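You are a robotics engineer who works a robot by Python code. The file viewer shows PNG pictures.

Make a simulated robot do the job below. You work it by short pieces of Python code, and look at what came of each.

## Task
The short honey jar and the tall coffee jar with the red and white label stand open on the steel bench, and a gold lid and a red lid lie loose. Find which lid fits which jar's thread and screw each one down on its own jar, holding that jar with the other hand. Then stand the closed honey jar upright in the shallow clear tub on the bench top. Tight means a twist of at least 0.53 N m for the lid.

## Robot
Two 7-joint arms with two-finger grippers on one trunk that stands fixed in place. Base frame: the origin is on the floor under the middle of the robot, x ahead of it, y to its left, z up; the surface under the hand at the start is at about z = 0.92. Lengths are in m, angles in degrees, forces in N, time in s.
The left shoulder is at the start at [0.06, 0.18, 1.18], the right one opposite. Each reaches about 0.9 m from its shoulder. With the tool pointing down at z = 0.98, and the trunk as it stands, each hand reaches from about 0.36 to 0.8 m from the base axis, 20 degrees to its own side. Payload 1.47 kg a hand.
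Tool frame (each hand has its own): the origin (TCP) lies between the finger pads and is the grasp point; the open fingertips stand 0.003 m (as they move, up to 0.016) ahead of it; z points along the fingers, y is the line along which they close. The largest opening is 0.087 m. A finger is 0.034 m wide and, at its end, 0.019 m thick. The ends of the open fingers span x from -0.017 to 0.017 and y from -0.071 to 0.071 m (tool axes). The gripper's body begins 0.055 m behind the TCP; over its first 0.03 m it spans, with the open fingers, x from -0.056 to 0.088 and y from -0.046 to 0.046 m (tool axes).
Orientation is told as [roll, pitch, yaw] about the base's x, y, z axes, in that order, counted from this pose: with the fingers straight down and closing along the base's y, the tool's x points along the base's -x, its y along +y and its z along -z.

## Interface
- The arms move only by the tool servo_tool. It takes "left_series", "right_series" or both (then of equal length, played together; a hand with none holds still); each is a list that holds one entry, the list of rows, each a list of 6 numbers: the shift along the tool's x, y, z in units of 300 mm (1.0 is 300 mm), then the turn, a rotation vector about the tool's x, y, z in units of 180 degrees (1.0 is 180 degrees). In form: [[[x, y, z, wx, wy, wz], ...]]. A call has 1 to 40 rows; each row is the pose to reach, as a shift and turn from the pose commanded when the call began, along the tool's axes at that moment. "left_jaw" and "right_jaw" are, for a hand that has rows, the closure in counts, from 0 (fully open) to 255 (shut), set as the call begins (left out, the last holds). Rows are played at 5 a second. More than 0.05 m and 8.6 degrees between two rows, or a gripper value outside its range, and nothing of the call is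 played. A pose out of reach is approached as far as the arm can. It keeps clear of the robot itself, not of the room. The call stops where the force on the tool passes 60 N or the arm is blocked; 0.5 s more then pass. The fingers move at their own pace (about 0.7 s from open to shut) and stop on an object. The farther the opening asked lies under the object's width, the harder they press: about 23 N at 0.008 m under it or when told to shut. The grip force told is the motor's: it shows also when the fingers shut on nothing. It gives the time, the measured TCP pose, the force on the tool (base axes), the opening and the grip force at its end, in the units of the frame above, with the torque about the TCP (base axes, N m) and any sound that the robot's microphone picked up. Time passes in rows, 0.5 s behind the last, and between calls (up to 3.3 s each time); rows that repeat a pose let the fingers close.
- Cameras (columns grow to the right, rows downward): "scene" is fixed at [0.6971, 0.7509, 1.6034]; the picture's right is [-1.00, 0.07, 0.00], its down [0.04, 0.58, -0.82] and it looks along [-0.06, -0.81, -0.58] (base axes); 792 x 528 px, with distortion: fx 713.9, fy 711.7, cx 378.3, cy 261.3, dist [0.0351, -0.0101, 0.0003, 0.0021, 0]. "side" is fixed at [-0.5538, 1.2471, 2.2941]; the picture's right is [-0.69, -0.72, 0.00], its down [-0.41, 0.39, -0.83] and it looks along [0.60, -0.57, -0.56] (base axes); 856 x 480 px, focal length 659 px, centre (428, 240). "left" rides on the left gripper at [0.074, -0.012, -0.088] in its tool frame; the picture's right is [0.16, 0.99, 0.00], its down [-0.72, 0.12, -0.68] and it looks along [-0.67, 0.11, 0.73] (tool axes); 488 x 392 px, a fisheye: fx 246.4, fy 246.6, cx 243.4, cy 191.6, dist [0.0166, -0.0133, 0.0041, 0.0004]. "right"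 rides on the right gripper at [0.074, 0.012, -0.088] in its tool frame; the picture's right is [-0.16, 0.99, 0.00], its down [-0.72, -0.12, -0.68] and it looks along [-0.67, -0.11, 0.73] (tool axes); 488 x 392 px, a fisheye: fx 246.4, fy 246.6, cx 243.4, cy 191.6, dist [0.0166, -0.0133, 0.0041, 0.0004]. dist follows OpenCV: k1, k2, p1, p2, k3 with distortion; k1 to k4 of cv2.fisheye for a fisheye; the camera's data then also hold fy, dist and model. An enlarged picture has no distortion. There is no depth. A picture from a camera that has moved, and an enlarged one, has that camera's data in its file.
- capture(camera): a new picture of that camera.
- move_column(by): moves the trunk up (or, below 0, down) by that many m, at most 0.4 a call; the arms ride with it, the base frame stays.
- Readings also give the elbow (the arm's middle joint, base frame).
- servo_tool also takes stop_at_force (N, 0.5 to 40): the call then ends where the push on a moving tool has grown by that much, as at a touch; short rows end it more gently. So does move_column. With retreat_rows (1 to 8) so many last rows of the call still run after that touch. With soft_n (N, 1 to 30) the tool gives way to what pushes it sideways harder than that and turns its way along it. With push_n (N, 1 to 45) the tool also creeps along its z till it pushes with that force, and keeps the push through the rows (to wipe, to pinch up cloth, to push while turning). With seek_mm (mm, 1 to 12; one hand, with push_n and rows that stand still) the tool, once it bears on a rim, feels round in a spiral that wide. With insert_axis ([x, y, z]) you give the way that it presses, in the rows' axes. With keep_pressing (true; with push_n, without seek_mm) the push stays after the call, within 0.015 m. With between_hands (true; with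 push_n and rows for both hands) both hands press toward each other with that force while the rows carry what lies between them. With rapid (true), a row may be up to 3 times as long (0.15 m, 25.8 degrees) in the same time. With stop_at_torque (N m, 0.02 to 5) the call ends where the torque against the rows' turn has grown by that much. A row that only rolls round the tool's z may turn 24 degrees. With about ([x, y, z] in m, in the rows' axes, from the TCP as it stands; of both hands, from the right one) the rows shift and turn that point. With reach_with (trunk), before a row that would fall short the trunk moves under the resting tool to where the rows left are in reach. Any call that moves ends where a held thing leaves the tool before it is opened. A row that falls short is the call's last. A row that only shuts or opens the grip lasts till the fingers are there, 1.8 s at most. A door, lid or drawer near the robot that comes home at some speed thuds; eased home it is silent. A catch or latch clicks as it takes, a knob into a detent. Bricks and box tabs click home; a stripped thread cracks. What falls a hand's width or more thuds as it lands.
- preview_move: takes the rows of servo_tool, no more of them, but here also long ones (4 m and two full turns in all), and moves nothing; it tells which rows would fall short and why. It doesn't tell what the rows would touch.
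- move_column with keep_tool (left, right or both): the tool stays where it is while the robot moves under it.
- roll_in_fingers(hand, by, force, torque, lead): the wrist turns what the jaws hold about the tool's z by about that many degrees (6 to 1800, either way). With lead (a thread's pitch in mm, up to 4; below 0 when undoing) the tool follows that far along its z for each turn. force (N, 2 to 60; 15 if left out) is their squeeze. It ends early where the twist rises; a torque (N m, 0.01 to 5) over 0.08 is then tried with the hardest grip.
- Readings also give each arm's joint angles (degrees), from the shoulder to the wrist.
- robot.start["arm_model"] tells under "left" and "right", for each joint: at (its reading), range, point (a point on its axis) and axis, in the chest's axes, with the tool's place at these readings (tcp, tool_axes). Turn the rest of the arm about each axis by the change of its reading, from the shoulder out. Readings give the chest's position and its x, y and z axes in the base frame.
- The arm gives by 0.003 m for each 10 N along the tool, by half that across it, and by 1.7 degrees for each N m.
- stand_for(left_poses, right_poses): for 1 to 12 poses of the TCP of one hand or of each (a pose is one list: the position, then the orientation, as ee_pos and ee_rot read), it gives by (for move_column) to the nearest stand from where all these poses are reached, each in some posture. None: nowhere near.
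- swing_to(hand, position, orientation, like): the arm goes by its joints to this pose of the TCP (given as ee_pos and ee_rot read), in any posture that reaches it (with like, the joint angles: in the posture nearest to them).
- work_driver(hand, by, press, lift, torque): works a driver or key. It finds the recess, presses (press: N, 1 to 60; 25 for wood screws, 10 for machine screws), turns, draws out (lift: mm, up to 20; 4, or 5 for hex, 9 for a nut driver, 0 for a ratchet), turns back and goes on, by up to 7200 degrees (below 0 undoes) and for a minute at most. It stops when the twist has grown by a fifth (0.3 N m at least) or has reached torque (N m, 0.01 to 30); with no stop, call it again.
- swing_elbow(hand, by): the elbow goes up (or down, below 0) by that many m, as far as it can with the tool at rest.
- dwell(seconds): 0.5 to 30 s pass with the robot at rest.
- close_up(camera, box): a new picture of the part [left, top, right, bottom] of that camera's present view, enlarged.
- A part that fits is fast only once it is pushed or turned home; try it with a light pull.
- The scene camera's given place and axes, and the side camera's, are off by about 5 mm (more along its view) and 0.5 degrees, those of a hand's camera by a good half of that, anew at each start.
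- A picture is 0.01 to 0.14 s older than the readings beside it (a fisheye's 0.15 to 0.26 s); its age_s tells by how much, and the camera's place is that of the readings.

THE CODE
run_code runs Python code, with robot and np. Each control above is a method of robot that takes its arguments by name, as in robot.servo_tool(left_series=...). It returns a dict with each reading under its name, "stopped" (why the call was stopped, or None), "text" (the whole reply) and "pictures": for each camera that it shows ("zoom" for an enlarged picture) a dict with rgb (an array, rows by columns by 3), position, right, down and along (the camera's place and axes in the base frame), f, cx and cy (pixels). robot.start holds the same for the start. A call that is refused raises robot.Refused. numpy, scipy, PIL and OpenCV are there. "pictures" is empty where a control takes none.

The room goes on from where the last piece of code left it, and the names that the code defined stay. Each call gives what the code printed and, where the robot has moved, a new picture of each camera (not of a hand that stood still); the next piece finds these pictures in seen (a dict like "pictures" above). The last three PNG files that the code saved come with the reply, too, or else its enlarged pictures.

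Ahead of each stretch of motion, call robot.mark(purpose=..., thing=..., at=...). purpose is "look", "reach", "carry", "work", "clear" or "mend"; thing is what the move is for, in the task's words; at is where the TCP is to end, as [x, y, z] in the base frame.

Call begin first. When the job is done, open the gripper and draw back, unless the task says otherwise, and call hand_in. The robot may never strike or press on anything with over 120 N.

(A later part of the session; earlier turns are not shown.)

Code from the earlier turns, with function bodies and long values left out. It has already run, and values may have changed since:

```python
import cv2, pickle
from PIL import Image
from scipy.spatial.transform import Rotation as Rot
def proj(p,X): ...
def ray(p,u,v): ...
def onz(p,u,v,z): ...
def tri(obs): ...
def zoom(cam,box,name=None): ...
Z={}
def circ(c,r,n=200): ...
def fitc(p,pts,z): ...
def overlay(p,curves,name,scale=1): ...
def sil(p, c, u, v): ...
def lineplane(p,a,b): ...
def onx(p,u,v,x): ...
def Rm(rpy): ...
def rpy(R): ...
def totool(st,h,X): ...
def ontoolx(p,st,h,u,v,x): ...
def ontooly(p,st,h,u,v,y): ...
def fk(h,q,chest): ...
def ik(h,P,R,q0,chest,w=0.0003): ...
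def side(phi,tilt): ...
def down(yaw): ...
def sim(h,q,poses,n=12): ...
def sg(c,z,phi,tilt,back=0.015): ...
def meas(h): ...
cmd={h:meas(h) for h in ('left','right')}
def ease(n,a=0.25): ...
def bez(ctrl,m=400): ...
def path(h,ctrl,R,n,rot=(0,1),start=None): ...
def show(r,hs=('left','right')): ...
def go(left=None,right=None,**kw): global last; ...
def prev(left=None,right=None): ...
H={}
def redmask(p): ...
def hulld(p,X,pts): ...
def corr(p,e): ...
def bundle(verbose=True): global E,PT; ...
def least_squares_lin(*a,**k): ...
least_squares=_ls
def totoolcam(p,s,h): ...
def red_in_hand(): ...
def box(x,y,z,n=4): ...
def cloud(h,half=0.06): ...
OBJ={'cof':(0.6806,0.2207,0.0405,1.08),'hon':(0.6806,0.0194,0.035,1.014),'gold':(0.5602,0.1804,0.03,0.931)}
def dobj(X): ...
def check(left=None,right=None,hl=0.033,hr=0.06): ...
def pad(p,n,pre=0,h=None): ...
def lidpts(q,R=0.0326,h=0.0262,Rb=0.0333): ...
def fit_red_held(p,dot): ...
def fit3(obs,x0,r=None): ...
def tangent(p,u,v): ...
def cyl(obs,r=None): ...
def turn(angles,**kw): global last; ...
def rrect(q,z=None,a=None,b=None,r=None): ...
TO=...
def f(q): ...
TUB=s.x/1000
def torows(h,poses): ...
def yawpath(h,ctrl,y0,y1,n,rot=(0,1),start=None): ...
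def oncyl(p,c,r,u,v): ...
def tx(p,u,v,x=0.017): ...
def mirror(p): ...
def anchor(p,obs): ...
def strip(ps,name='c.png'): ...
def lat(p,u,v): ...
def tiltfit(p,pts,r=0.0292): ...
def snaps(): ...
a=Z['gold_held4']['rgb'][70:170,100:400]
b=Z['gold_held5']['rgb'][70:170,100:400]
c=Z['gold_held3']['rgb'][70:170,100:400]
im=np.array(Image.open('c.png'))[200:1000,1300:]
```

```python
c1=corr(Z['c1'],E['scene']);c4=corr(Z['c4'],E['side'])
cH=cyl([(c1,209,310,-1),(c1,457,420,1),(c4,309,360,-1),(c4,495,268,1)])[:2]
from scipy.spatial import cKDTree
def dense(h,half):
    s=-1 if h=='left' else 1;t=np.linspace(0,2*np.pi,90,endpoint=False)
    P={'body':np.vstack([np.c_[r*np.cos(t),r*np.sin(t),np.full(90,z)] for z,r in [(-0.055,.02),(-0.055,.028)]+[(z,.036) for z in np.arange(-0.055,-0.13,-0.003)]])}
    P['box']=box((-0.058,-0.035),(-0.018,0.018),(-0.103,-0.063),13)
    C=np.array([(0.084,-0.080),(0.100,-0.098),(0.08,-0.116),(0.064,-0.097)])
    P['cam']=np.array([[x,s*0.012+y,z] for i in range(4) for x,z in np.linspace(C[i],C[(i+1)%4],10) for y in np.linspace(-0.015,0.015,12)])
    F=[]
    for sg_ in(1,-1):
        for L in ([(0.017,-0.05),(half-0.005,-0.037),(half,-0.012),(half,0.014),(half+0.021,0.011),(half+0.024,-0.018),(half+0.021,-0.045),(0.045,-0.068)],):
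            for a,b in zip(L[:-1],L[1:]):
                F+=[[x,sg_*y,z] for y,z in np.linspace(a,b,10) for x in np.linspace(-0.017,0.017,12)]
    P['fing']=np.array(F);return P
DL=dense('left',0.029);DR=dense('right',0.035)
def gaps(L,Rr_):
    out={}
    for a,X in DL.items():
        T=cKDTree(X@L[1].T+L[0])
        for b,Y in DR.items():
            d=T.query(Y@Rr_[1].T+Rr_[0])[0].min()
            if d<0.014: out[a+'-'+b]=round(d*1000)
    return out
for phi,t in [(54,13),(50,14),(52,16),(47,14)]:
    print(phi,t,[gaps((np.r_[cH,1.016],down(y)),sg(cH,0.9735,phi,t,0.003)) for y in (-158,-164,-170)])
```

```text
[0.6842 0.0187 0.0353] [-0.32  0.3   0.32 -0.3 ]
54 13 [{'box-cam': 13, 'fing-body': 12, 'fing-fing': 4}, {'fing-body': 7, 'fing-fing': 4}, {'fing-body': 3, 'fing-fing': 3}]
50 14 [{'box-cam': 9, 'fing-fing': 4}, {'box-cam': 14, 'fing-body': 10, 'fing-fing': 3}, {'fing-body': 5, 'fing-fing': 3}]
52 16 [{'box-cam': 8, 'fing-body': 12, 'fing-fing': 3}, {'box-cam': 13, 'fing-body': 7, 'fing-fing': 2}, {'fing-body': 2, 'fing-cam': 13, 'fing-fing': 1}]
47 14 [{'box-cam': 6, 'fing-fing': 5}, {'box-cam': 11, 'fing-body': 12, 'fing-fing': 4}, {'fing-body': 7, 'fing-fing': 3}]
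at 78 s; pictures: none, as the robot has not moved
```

```python
PgH,RgH=sg(cH-[0.0006,0.0004],0.9735,50,13,0.0025);print(PgH)
robot.mark(purpose='reach',thing='honey jar',at=[float(v) for v in PgH])
r=go(None,[cmd['right']]*2+path('right',[PgH],RgH,4),right_jaw=25)
if r['stopped'] is None and np.linalg.norm(r['right_wrist_force'])<3:
    r=go(None,[cmd['right']]*2,right_jaw=255)
snaps()
```

```text
[0.68204112 0.01639864 0.97406238]
t 80.9 stopped: None chest [0.0295, 0.0001, 1.1805]
left ee_pos=[0.6823, 0.0194, 1.0156] ee_rot=[0.5, 0.3, -158.7] wrist_force=[1.0, 2.8, 14.3] moment=[0.04, -0.05, 0.05] opening=0.0575 grip_force=20.9 joint angles=[-1.2, 66.7, 28.1, 60.3, -48.7, 70.1, -121.2] elbow=[0.4085, 0.1955, 1.2942]
right ee_pos=[0.6812, 0.0131, 0.9728] ee_rot=[1.5, 77.1, -129.4] wrist_force=[0.4, 0.0, -0.4] moment=[0.0, -0.02, 0.02] opening=0.0792 grip_force=1.6 joint angles=[25.4, 70.6, 33.5, 95.1, 119.3, 27.0, -16.7] elbow=[0.3869, -0.3353, 1.2196]
right joints allow a turn about the tool's z of [250.0, -230.0]
t 82.0 stopped: None chest [0.0295, 0.0002, 1.1805]
left ee_pos=[0.6826, 0.0189, 1.0156] ee_rot=[0.5, 0.3, -158.6] wrist_force=[3.2, 1.6, 14.4] moment=[0.03, -0.05, 0.06] opening=0.0574 grip_force=20.9 joint angles=[-1.3, 66.7, 28.1, 60.2, -48.7, 70.1, -121.1] elbow=[0.4085, 0.1955, 1.2942]
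right ee_pos=[0.6804, 0.0148, 0.9743] ee_rot=[1.9, 77.4, -129.1] wrist_force=[-1.5, 2.1, 0.6] moment=[0.02, 0.04, -0.06] opening=0.0637 grip_force=23.1 joint angles=[25.2, 70.5, 33.3, 95.3, 119.8, 27.4, -17.1] elbow=[0.3869, -0.336, 1.2207]
left_mean force [2.29, 1.68, 13.88]
right_mean force [-1.25, 1.31, 0.64]
right joints allow a turn about the tool's z of [250.0, -230.0]
at 82 s; pictures: scene, right, side, a.png, b.png, d.png
```

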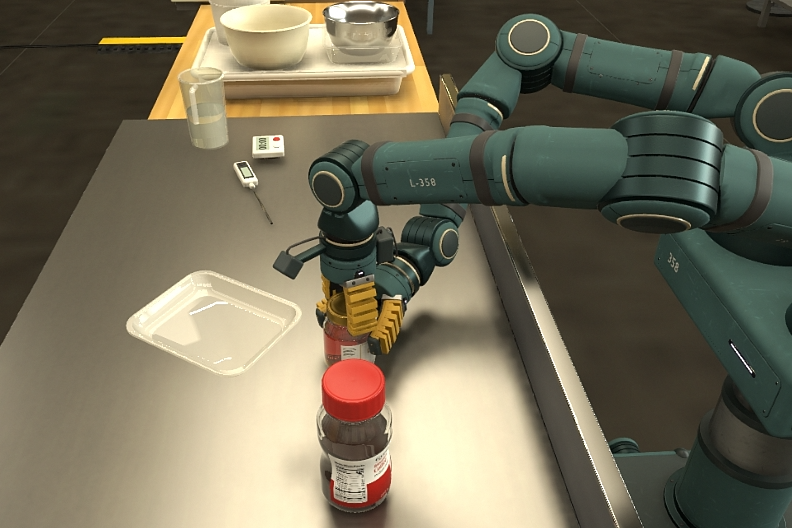

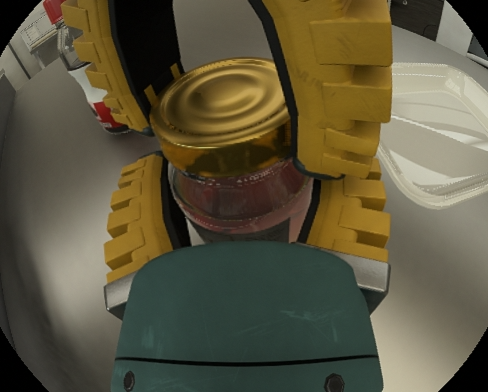

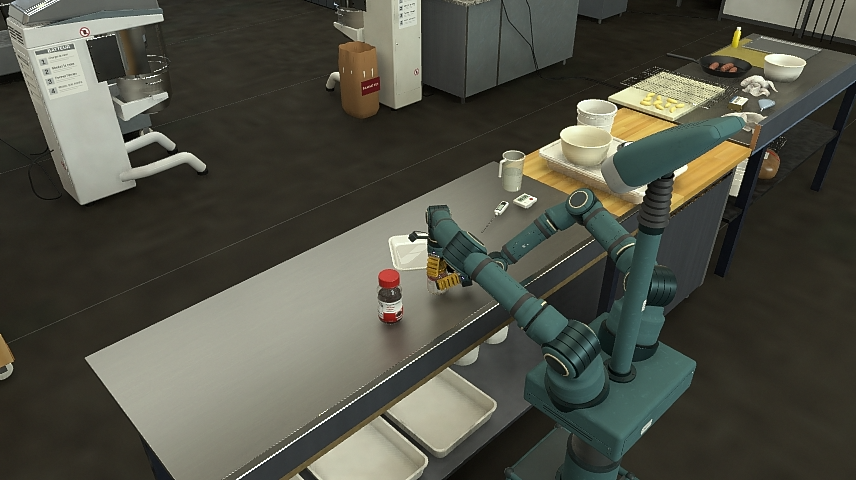

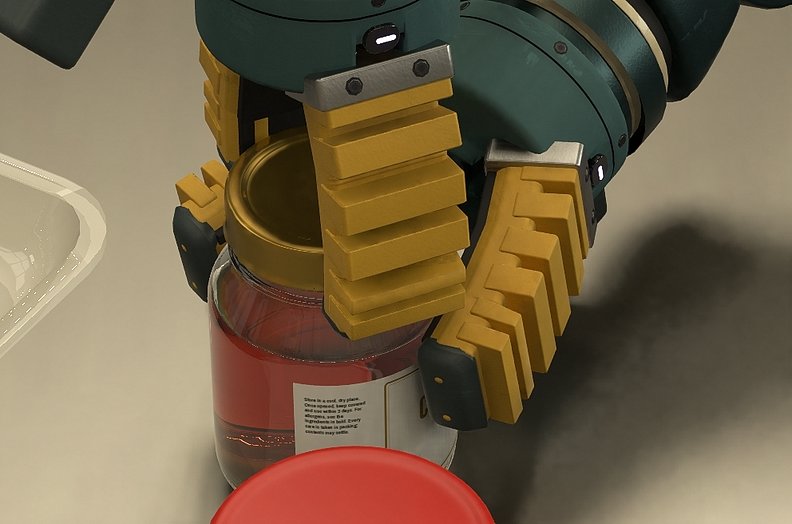

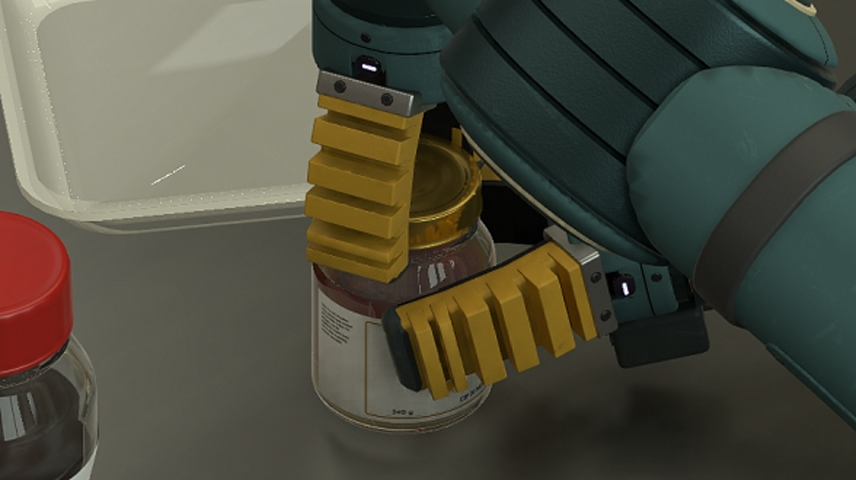

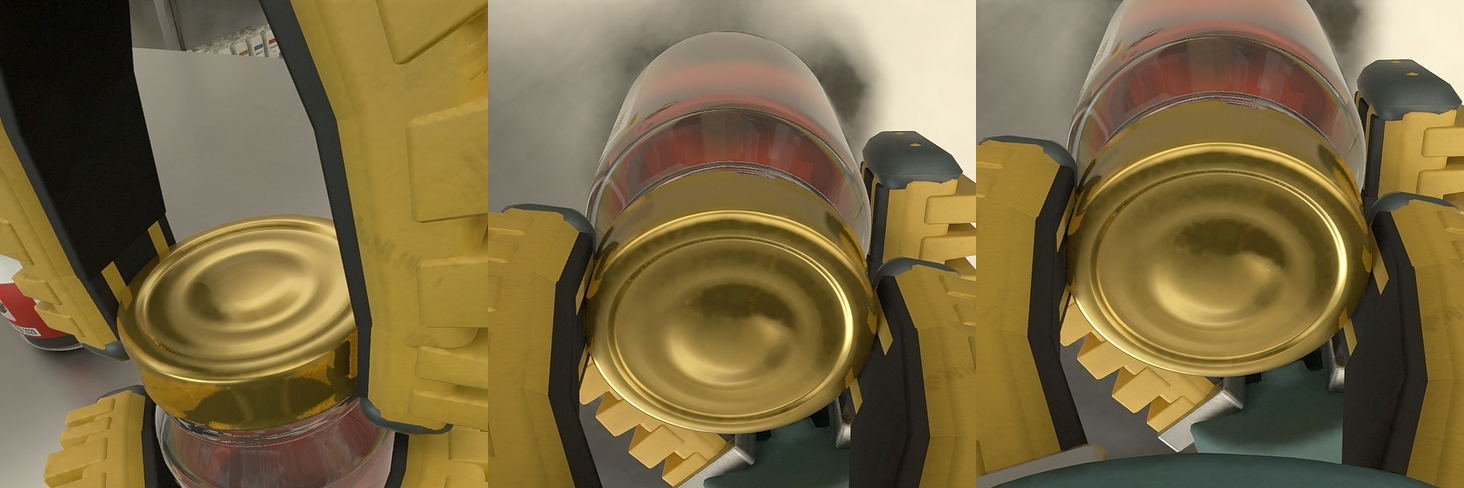

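```python
robot.mark(purpose='work',thing='gold lid',at=[0.683,0.019,1.016])
r=turn([1,3,5,7,9,11,13,14],push_n=8,stop_at_torque=0.9,left_jaw=255)
snaps()
```

```text
t 84.8 stopped: None chest [0.0298, -0.0003, 1.1805]
left ee_pos=[0.6828, 0.0174, 1.0163] ee_rot=[0.5, 0.4, -171.4] wrist_force=[3.7, -4.1, 6.5] moment=[0.03, 0.0, 0.6] opening=0.0568 grip_force=21.8 joint angles=[-0.6, 67.2, 29.8, 60.1, -50.0, 70.8, -133.6] elbow=[0.4095, 0.1964, 1.2925]
right ee_pos=[0.6807, 0.0139, 0.9733] ee_rot=[1.2, 77.4, -130.5] wrist_force=[-4.2, 2.1, 2.8] moment=[0.03, 0.07, -0.54] opening=0.0677 grip_force=20.1 joint angles=[24.9, 70.3, 32.8, 95.7, 121.9, 28.1, -18.4] elbow=[0.388, -0.3368, 1.2209]
left joints allow a turn about the tool's z of [40.0, -350.0]
at 85 s; pictures: scene, right, left, side, a.png, b.png, d.png
```

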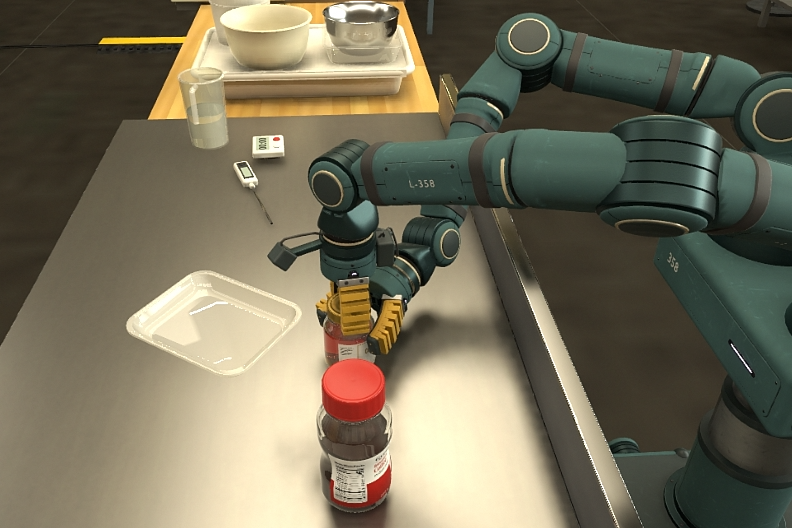

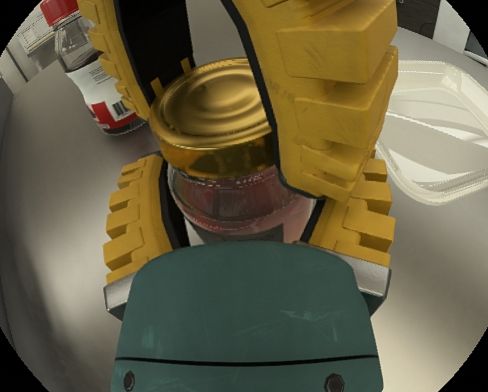

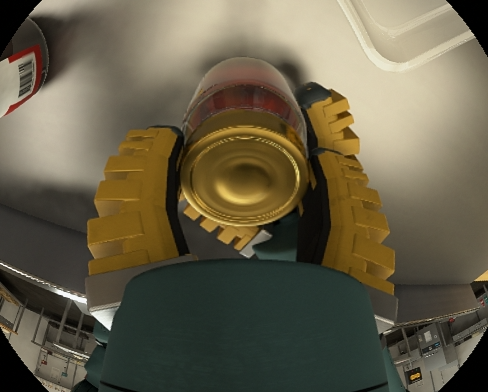

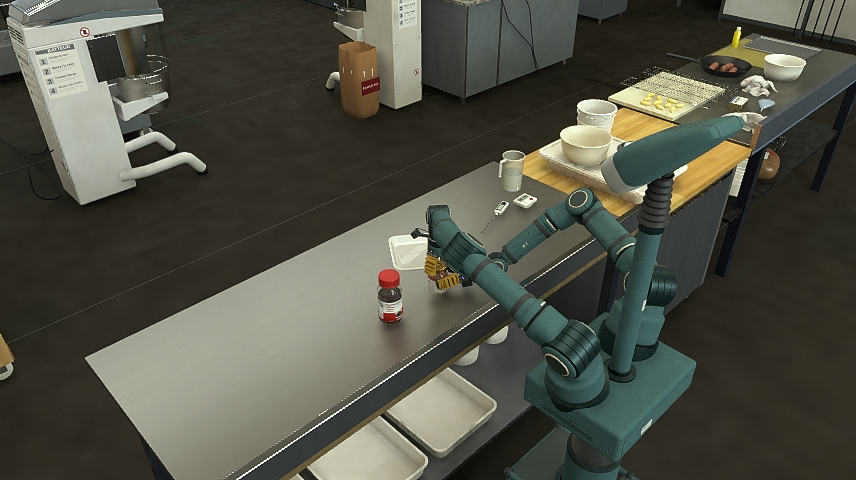

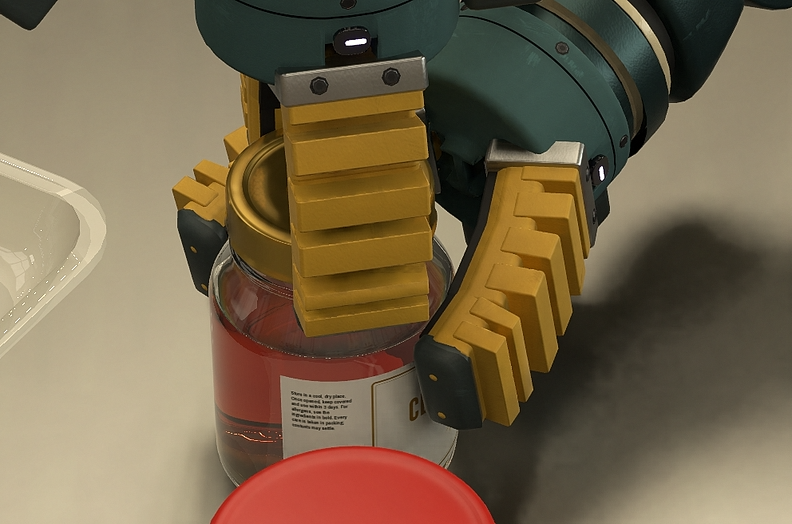

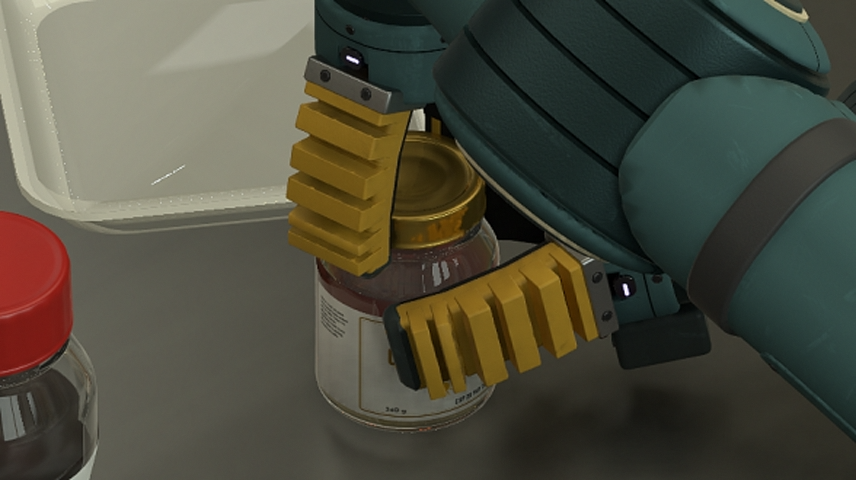

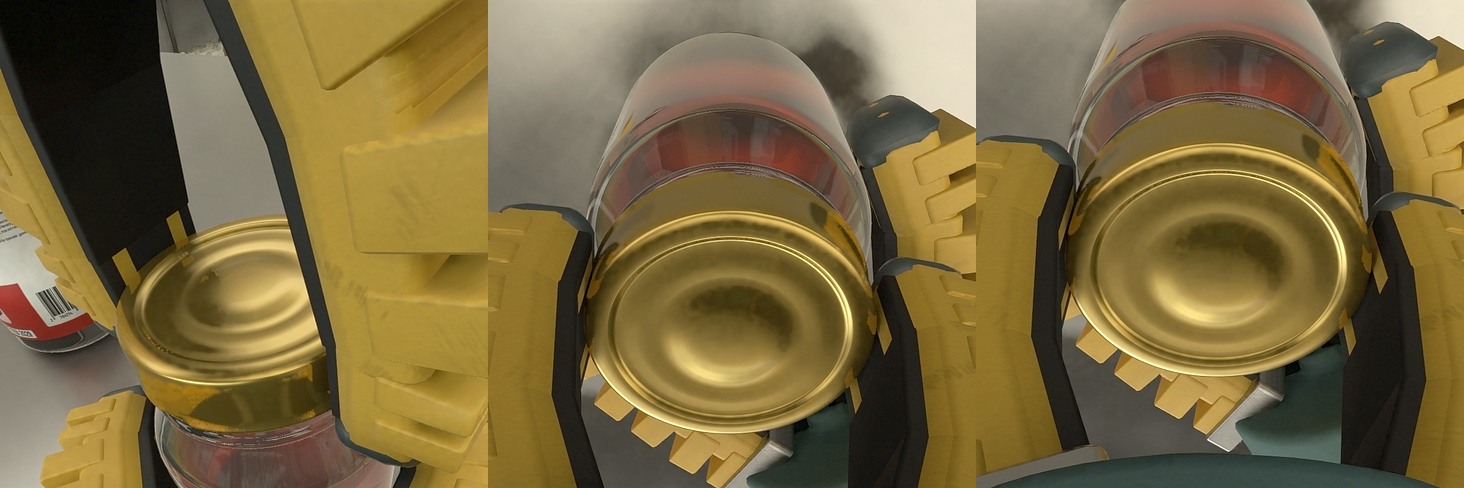

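```python
print([gaps((meas('left')[0],down(y)),meas('right')) for y in (-171.4,-174,-177)])
print('earlier touch',gaps((np.array([0.6810,0.0180,1.0255]),down(125)),(np.array([0.6818,0.0208,0.9737]),Rm([2.6,79,-124]))))
Z['e1']=zoom('right',[250,150,410,290],'a.png')
Z['e2']=zoom('left',[300,0,487,110],'b.png')
pre=corr(H['preH'][1],E['right']);gr=corr(H['gripH'][1],E['right'])
# top edge of the rim on the far sides, skirt on the near sides: fit a 4 mm thick rim
TO2=TO+[(pre,[(u/3-.33,v/3-.33) for u,v in [(988,235),(1030,203),(1325,209),(1370,232),(1460,322),(1060,360),(1260,533),(1460,492)]]),
(gr,[((u+1300)/4-.375,(v+200)/4-.375) for u,v in [(79,150),(130,96),(570,113),(200,365),(330,600),(420,690),(510,718),(645,680)]])]
def f(q):
    q=q/1000;X=np.r_[rrect(q),rrect(q,q[2]-0.004)]
    return np.concatenate([hulld(p,X,pts)*np.linalg.norm(q[:3]-p['position'])/p['f']*1000 for p,pts in TO2])
s=least_squares(f,TUB*1000,jac=lambda q:np.array([(f(q+e)-f(q-e))/0.4 for e in np.eye(7)*.2]).T)
TUB=s.x/1000;print(TUB.round(4),np.degrees(TUB[3]),s.fun.round(1))
ul=np.array([np.cos(TUB[3]),np.sin(TUB[3])]);us=np.array([-ul[1],ul[0]])
ts=corr(Z['t_s'],E['scene'])
for uv in [(420,161),(662,262),(325,166),(165,287),(151,310),(677,283)]:
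    X=onz(ts,*uv,0.921)[:2]-TUB[:2];print('floor edge',round(X@ul,4),round(X@us,4))
```

```text
[{'fing-body': 7, 'fing-fing': 5}, {'fing-body': 5, 'fing-fing': 5}, {'fing-body': 4, 'fing-fing': 5}]
earlier touch {'fing-body': 1, 'fing-cam': 7}
[ 0.8736 -0.0499  0.9486 -0.5988  0.1048  0.0837  0.0268] -34.31029687021966 [-0.2 -0.4  1.1  0.7  0.  -0.   0.6 -0.2 -0.3 -0.9 -2.2 -0.3 -3.2 -3.8
  0.2  3.   0.8 -1.   0.5 -0.9  0.4  3.8 -2.1 -4.1 -0.3 -1.  -1.1  1.3
  3.   0.6  2.2  4.3 -0.6 -0.1  0.6 -0.6 -2.1  0.4  1.2  0.5]
floor edge 0.0497 -0.0597
floor edge -0.0647 -0.0585
floor edge 0.0785 -0.0392
floor edge 0.08 0.0425
floor edge 0.0752 0.0541
floor edge -0.0763 -0.0519
at 85 s; pictures: a.png, b.png
```

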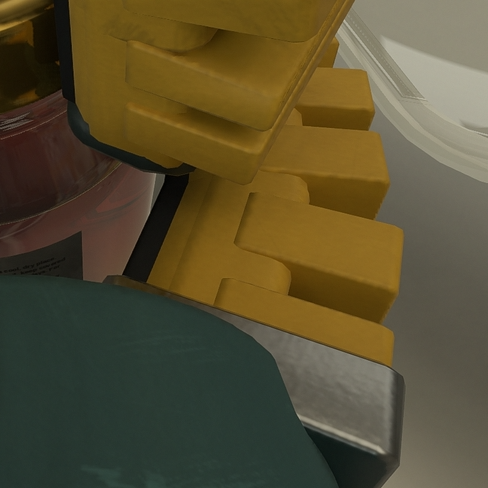

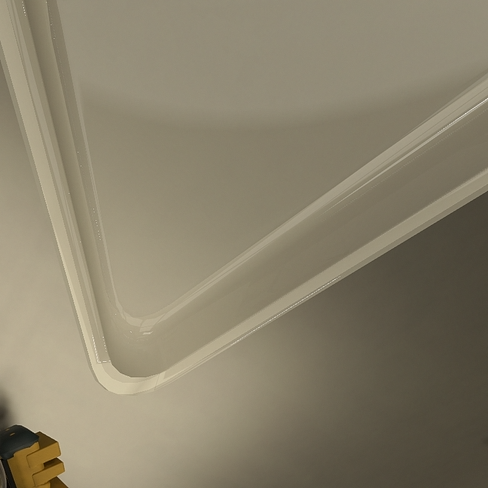

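```python
r=turn([2,4,5.5],push_n=9,stop_at_torque=0.3)
snaps()
```

```text
t 85.7 stopped: None chest [0.0297, -0.0002, 1.1805]
left ee_pos=[0.6829, 0.0172, 1.016] ee_rot=[0.3, 0.4, -177.0] wrist_force=[3.4, -1.8, 8.7] moment=[-0.06, -0.04, 0.61] opening=0.0568 grip_force=21.0 joint angles=[-0.4, 67.4, 30.4, 60.0, -50.7, 71.2, -138.7] elbow=[0.4053, 0.1964, 1.292]
right ee_pos=[0.6804, 0.014, 0.9731] ee_rot=[0.7, 77.3, -131.0] wrist_force=[-4.2, 2.0, 1.3] moment=[0.08, 0.08, -0.55] opening=0.068 grip_force=20.2 joint angles=[24.9, 70.3, 32.8, 95.7, 121.9, 28.1, -18.4] elbow=[0.3897, -0.3312, 1.2227]
left joints allow a turn about the tool's z of [30.0, -350.0]
at 86 s; pictures: scene, left, side, a.png, b.png, d.png
```

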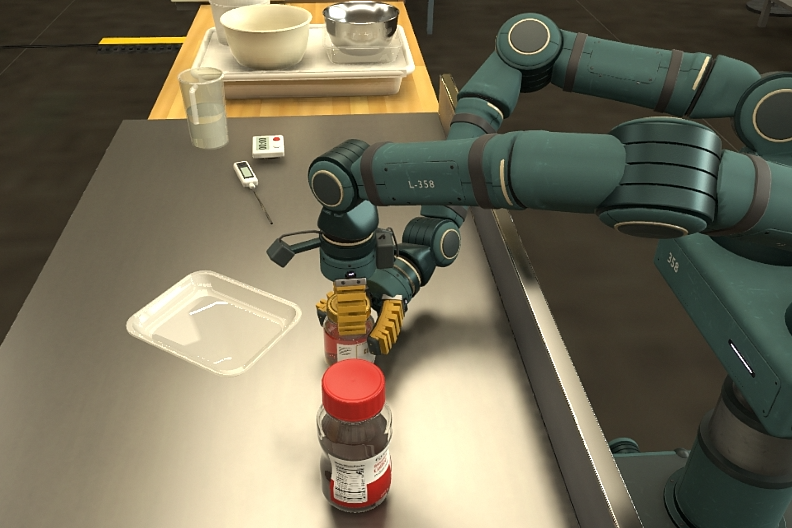

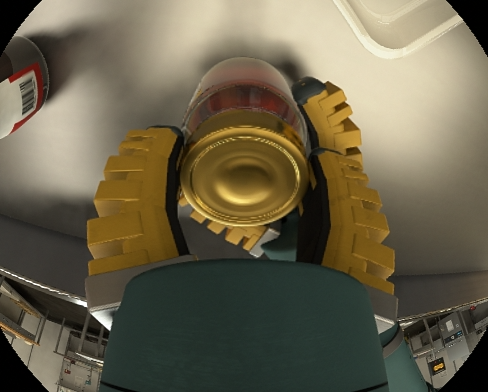

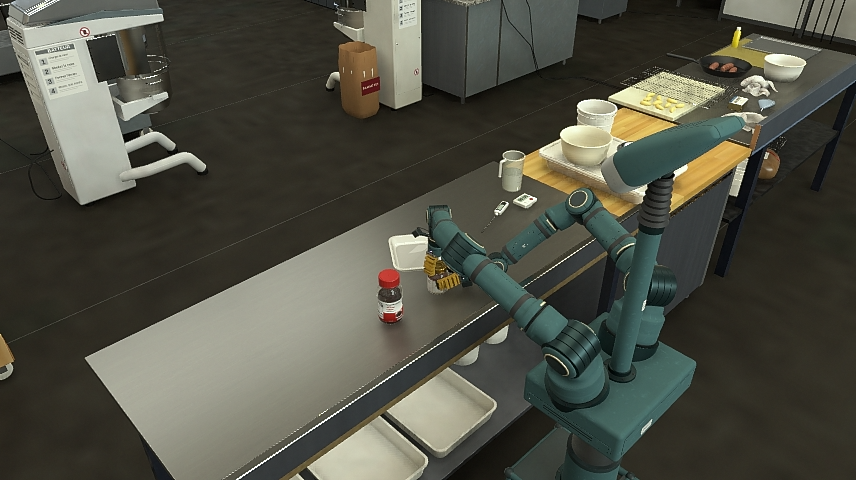

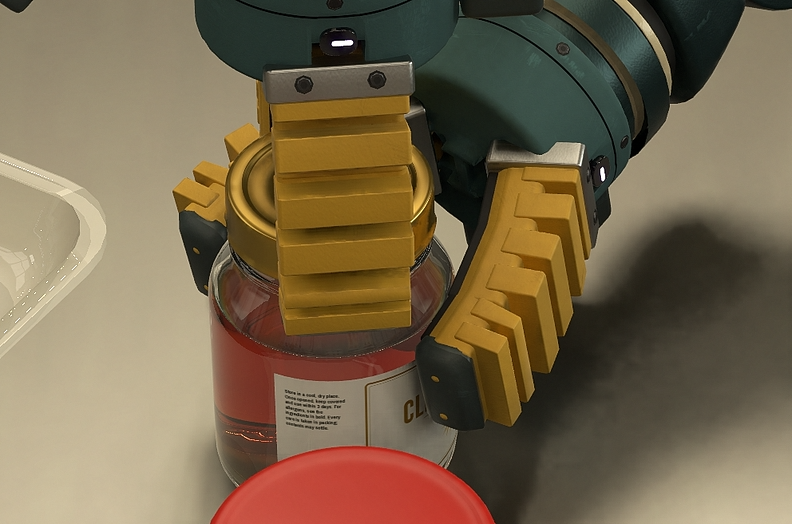

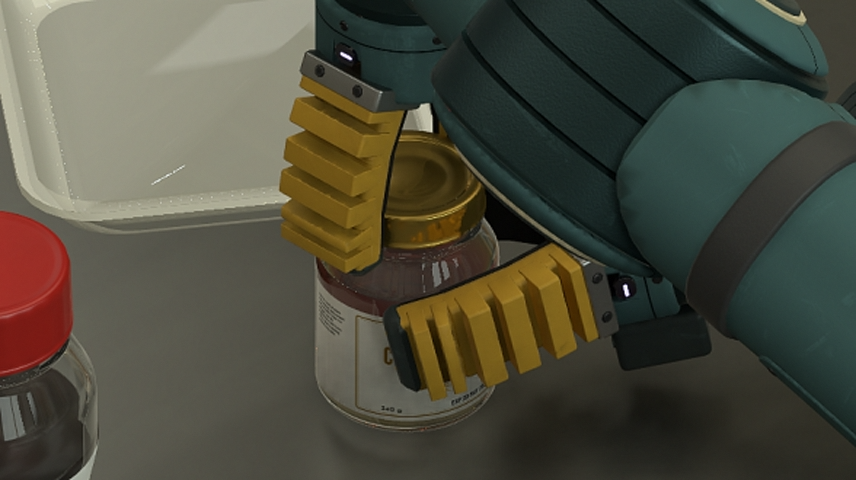

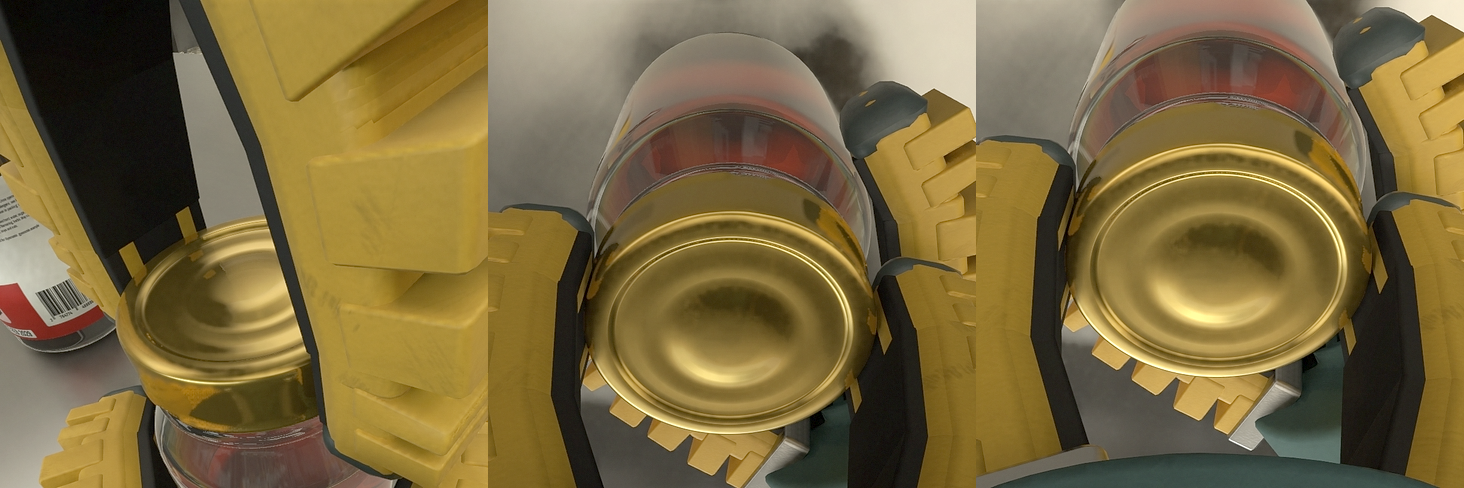

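```python
P0,R0_=cmd['left']
pl=path('left',[P0+[0,0,0.06],P0+[0.004,0.025,0.11],[0.63,0.14,1.18]],down(-172),14,rot=(0.3,1))
OBJ['hon']=(0.683,0.0175,0.03,1.019)
check(pl,None,hl=0.034);print([gaps(p,meas('right')) for p in pl[:9]])
robot.mark(purpose='clear',thing='gold lid',at=[0.63,0.14,1.18])
r=go([cmd['left']]*2+pl,left_jaw=78)
Z['c1']=zoom('scene',[280,265,445,375],'a.png')
Z['c2']=zoom('right',[120,30,340,250],'c.png')
Z['c4']=zoom('side',[393,245,488,300],'b.png')
```

```text
{'l_cof': (0.069, 8), 'l_hon': (0.004, 0), 'l_bench': (0.09, 0), 'l_up': (0.19, 0), 'LR': (0.007, 1)} {'left': [10.0, 43.0, 35.0, 74.0, -43.0, 80.0, -141.0], 'right': [25.0, 71.0, 34.0, 95.0, 117.0, 26.0, -15.0]}
left max step 0.0205 0.7
[{'fing-body': 4, 'fing-fing': 9}, {'fing-body': 7}, {}, {}, {}, {}, {}, {}, {}]
t 90.8 stopped: None chest [0.0303, -0.0002, 1.1805]
left ee_pos=[0.6322, 0.1405, 1.1753] ee_rot=[0.0, -0.2, -173.2] wrist_force=[-0.2, -1.0, 0.6] moment=[0.03, -0.01, -0.01] opening=0.0619 grip_force=3.6 joint angles=[9.7, 42.8, 34.0, 74.3, -42.2, 79.5, -143.1] elbow=[0.3305, 0.2879, 1.4015]
right ee_pos=[0.6819, 0.0132, 0.9742] ee_rot=[2.7, 77.4, -128.2] wrist_force=[-0.3, -0.7, 2.3] moment=[-0.13, -0.1, 0.0] opening=0.0665 grip_force=21.8 joint angles=[25.3, 70.5, 33.3, 95.3, 119.6, 27.4, -17.1] elbow=[0.3882, -0.3351, 1.2194]
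left joints allow a turn about the tool's z of [30.0, -360.0]
at 91 s; pictures: scene, left, side, a.png, c.png, b.png
```

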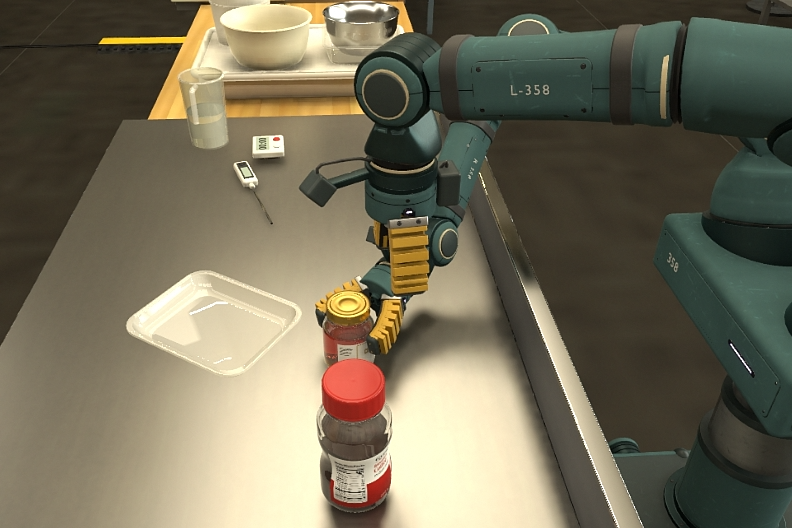

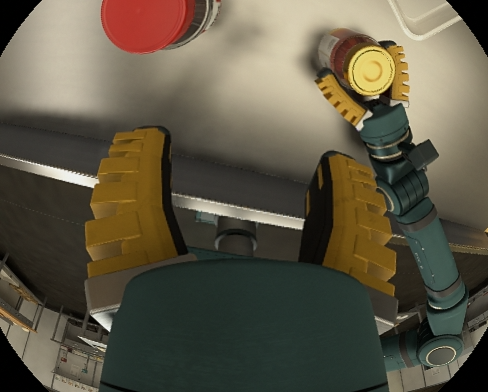

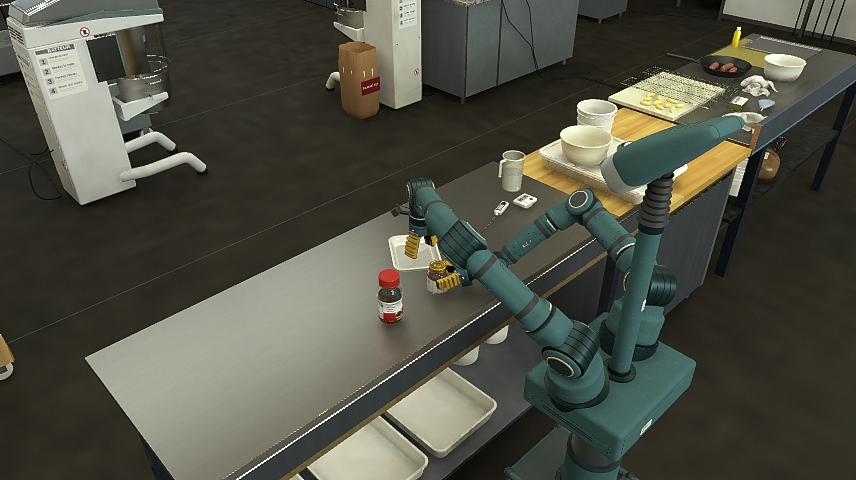

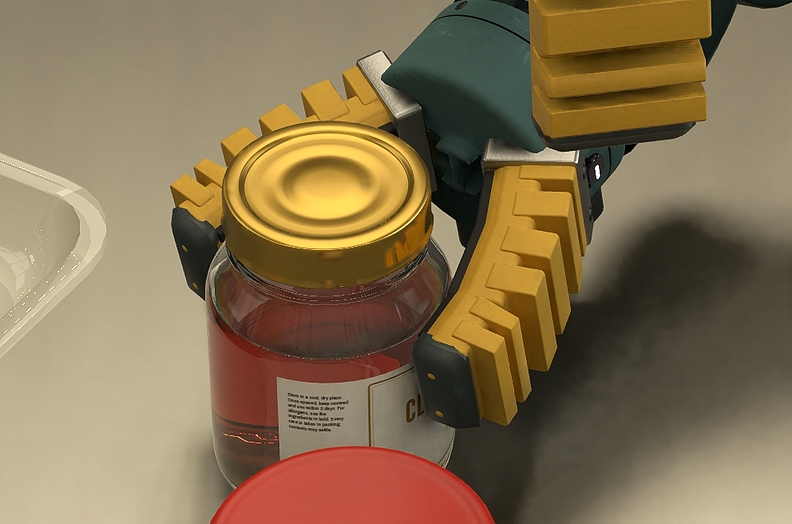

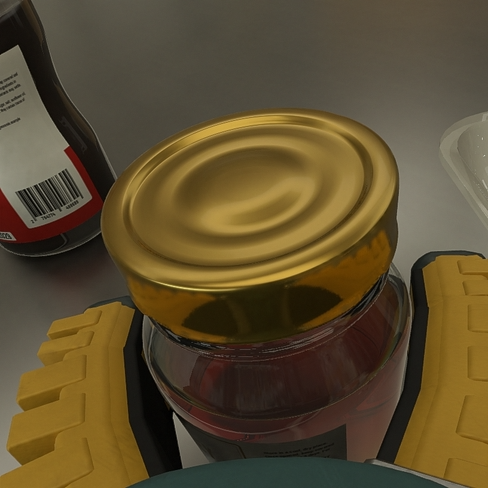

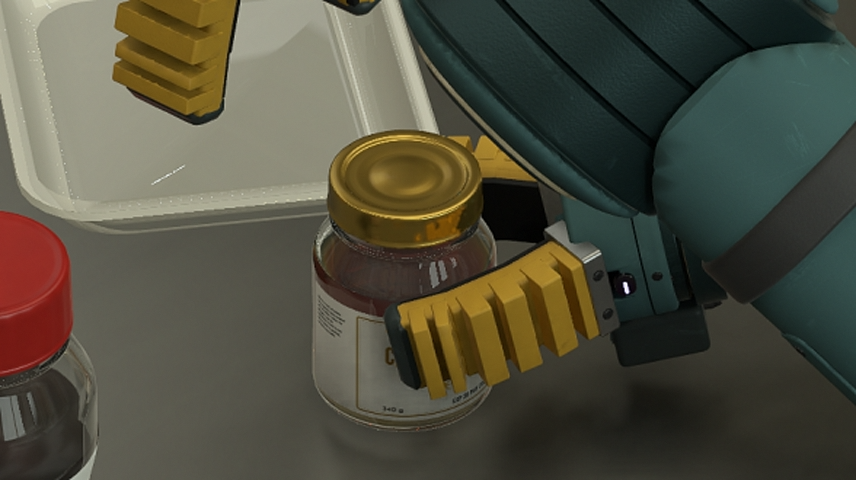

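```python
c1=corr(Z['c1'],E['scene']);c4=corr(Z['c4'],E['side'])
cH=cyl([(c1,205.5,310,-1),(c1,453,435,1),(c4,311,350,-1),(c4,497,258,1)])[:2]
cyl([(c1,221,215,-1),(c1,433,205,1),(c4,328,190,-1),(c4,483,190,1)])
fit3([(c1,[(222,185),(325,121),(431,183),(328,251)]),(c4,[(329,173),(405,129),(482,174),(405,219)])],[0.684,0.017,1.018,0.029])
Z['hold0']=Z['c2']
cT=TUB[:2]-0.021*us-0.02*ul;print(cT)
robot.mark(purpose='carry',thing='honey jar',at=[float(cT[0]-0.003),float(cT[1]-0.003),0.975])
P0,Rr0=cmd['right']
r=go(None,[(P0+[0,0,d],Rr0) for d in (0.001,0.003,0.006,0.010,0.014,0.017)])
Z['hold1']=zoom('right',[120,30,340,250]);strip([Z['hold0'],Z['hold1']],'d.png')
Z['c4']=zoom('side',[393,245,488,300],'b.png')
```

```text
[0.6853 0.0166 0.0353] [-0.31  0.3   0.32 -0.29]
[0.685  0.0162 0.0294] [ 0.02 -0.02 -0.02  0.02]
[0.6851 0.0166 1.0159 0.0289] [ 0.2  0.7 -0.1 -0.6  0.1 -0.6 -0.3  0.7]
[ 0.84524844 -0.05595936]
t 92.9 stopped: None chest [0.0304, -0.0002, 1.1793]
left ee_pos=[0.6335, 0.1406, 1.1747] ee_rot=[-0.1, -0.2, -173.2] wrist_force=[-1.2, -0.2, 1.0] moment=[0.0, -0.01, -0.01] opening=0.0619 grip_force=3.3 joint angles=[9.7, 42.8, 34.0, 74.2, -42.2, 79.6, -143.1] elbow=[0.3294, 0.285, 1.403]
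right ee_pos=[0.6821, 0.0139, 0.991] ee_rot=[1.8, 77.2, -129.3] wrist_force=[0.7, 0.1, -3.9] moment=[-0.04, 0.02, -0.03] opening=0.0654 grip_force=21.4 joint angles=[25.0, 68.2, 33.7, 96.7, 121.0, 26.8, -16.7] elbow=[0.3888, -0.3347, 1.238]
right joints allow a turn about the tool's z of [250.0, -230.0]
at 93 s; pictures: scene, right, side, d.png, b.png
```

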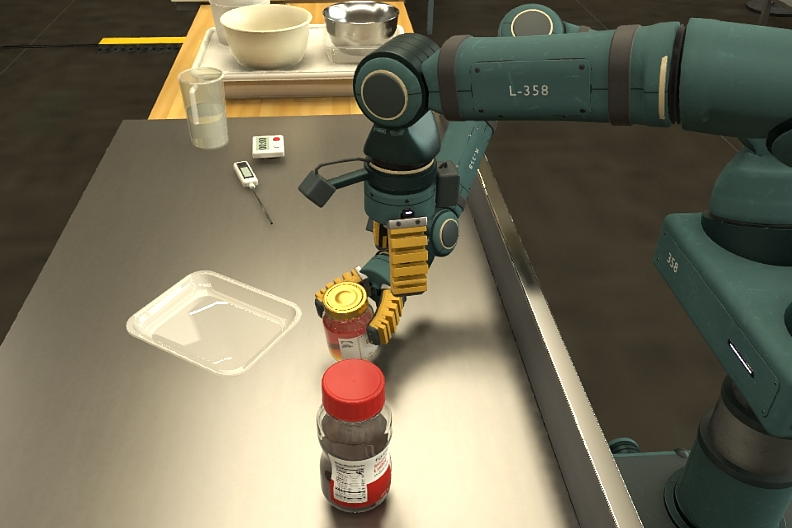

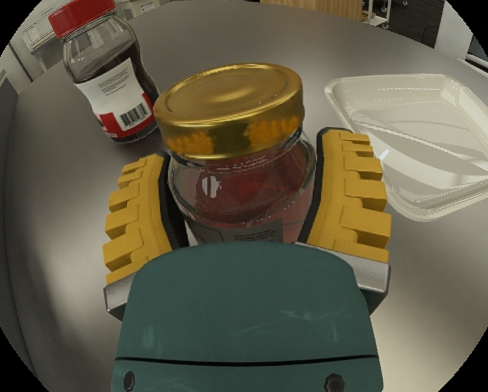

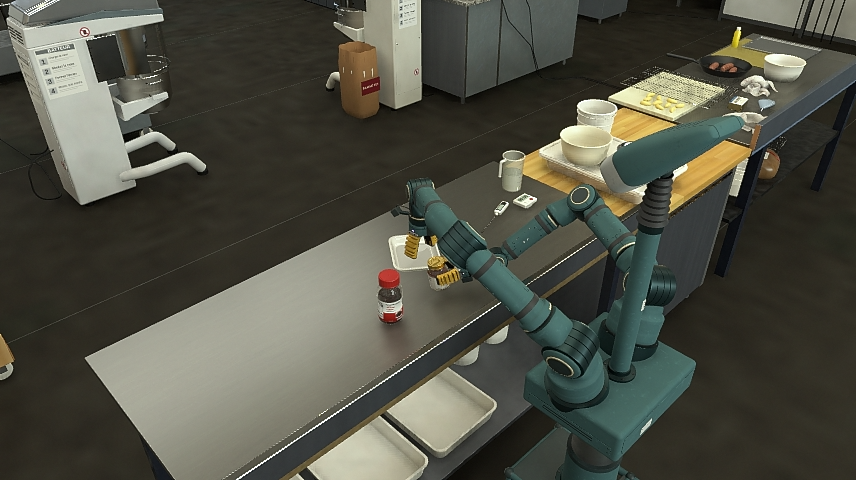

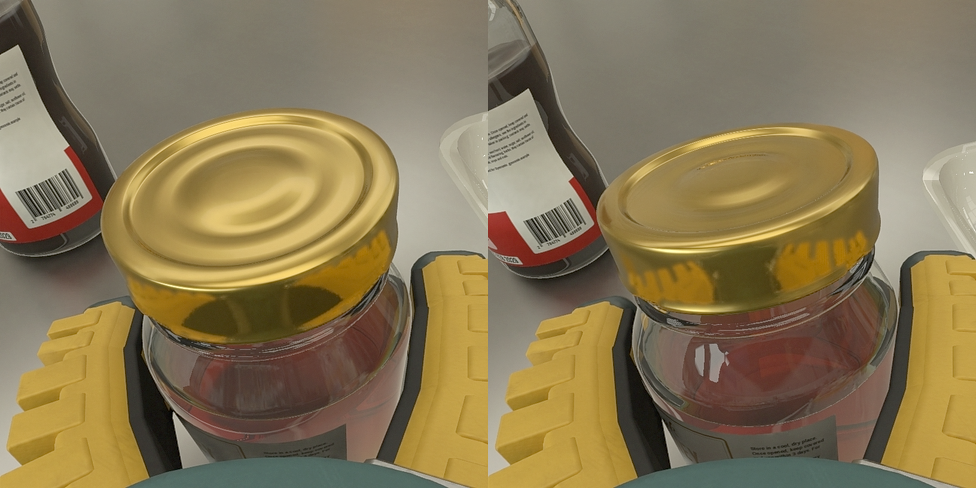

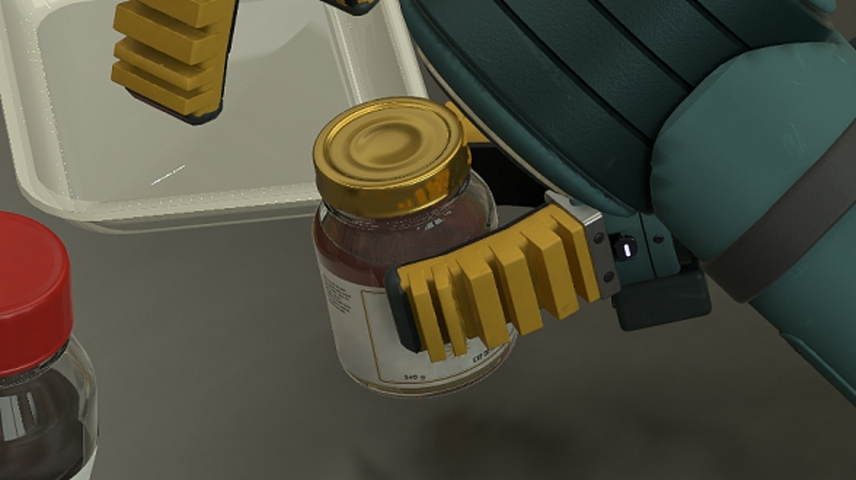

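```python
def lidpose(obs,x0):
    def f(q):
        q=q/1000;X=circ([0,0,0],0.029)@Rot.from_rotvec([q[3],q[4],0]).as_matrix().T+q[:3]
        return np.concatenate([hulld(p,X,pts)*np.linalg.norm(q[:3]-p['position'])/p['f']*1000 for p,pts in obs])
    s=least_squares(f,np.array(x0)*1000,jac=lambda q:np.array([(f(q+e)-f(q-e))/(2*e.sum()) for e in np.diag([.1,.1,.1,3,3])]).T)
    q=s.x/1000;ax=Rot.from_rotvec([q[3],q[4],0]).apply([0,0,1]);print(q[:3].round(4),ax.round(3),np.degrees(np.arccos(ax[2])).round(1),np.abs(s.fun).max().round(2));return q[:3],ax
c4=corr(Z['c4'],E['side'])
lidpose([(corr(Z['hold0'],E['right']),[(101,228),(140,155),(280,108),(365,126),(399,178),(345,250),(200,294),(125,272)])],[0.685,0.016,1.016,0,0])
lp,ax=lidpose([(corr(Z['hold1'],E['right']),[(109,215),(150,162),(295,122),(365,137),(390,168),(340,218),(190,256),(125,241)])],[0.69,0.02,1.03,-0.1,0.1])
print(sil(c4,[0.685,0.016],313,235),sil(c4,[0.685,0.016],336,350),sil(c4,[0.685,0.016],496,200),sil(c4,[0.685,0.016],517,335))
PR,RR=meas('right');base=lp-ax*0.096;print('base',base,'rel',base-PR)
cT=TUB[:2]-0.024*us-0.02*ul
RT=side(55,13);PT_=np.r_[cT+us*0.004,1.022]
pr_=path('right',[[0.685,0.012,1.04],[0.76,-0.02,1.04],PT_],RT,18)
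OBJ.pop('hon',None);check(None,pr_,hr=0.035);prev(None,pr_+[(np.r_[PT_[:2],0.974],RT)]);print(PT_)
```

```text
[0.6865 0.0206 1.0177] [-0.01   0.005  1.   ] 0.6 0.4
[0.6924 0.027  1.0318] [0.096 0.106 0.99 ] 8.2 0.47
(np.float64(0.0354), np.float64(0.9873)) (np.float64(0.0266), np.float64(0.9317)) (np.float64(0.0342), np.float64(1.0046)) (np.float64(0.0433), np.float64(0.9403))
base [0.68320262 0.01678296 0.93678826] rel [ 0.00110262  0.00288296 -0.05421174]
{'r_cof': (0.13, 0), 'r_bench': (0.035, 0), 'r_up': (0.053, 0), 'LR': (0.135, 2)} {'left': [10.0, 42.0, 34.0, 75.0, -42.0, 80.0, -142.0], 'right': [9.0, 81.0, 12.0, 37.0, 62.0, 45.0, 67.0]}
right max step 0.014 0.4
every row is in reach
[ 0.84581212 -0.05513336  1.022     ]
at 93 s; pictures: scene, side
```

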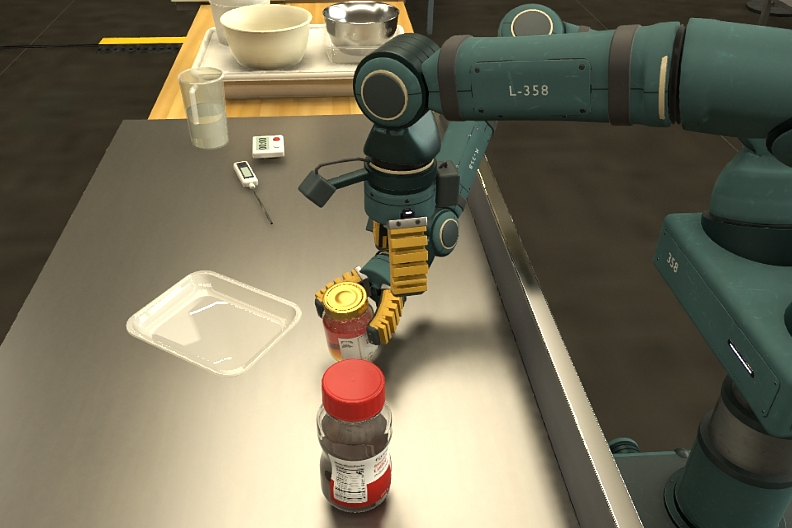

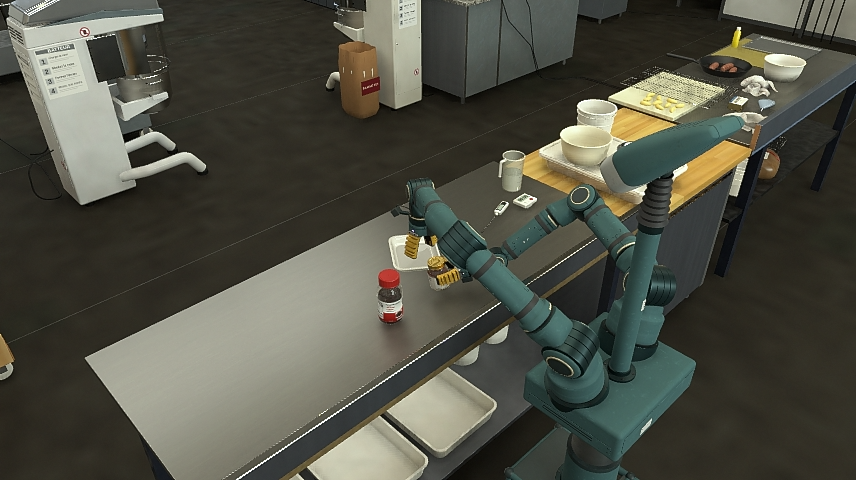

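```python
cT=TUB[:2]-0.023*us-0.02*ul
PT_=np.r_[cT+us*0.002,1.018]
cmd['right']=(0.3*cmd['right'][0]+0.7*meas('right')[0],cmd['right'][1])
pr_=path('right',[[0.685,0.012,1.04],[0.775,-0.025,1.045],PT_],RT,18)
r=go(None,pr_)
Z['hold2']=zoom('right',[120,30,340,250]);strip([Z['hold1'],Z['hold2']],'d.png')
Z['f1']=zoom('scene',[115,205,385,385],'a.png')
Z['f2']=zoom('side',[380,205,500,280],'b.png')
```

```text
t 96.8 stopped: None chest [0.0306, -0.0002, 1.1797]
left ee_pos=[0.6337, 0.1405, 1.1746] ee_rot=[-0.1, -0.2, -173.2] wrist_force=[0.5, 0.3, -0.8] moment=[0.01, -0.02, -0.01] opening=0.0619 grip_force=3.3 joint angles=[9.7, 42.9, 33.9, 74.2, -42.2, 79.5, -143.1] elbow=[0.3294, 0.285, 1.403]
right ee_pos=[0.8416, -0.0589, 1.0184] ee_rot=[1.6, 77.3, -124.5] wrist_force=[-0.7, 1.1, -3.9] moment=[0.0, 0.0, -0.01] opening=0.0654 grip_force=22.2 joint angles=[11.2, 79.7, 16.0, 40.7, 60.1, 42.1, 63.8] elbow=[0.4214, -0.2479, 1.1856]
right joints allow a turn about the tool's z of [110.0, -260.0]
at 97 s; pictures: scene, right, side, d.png, a.png, b.png
```

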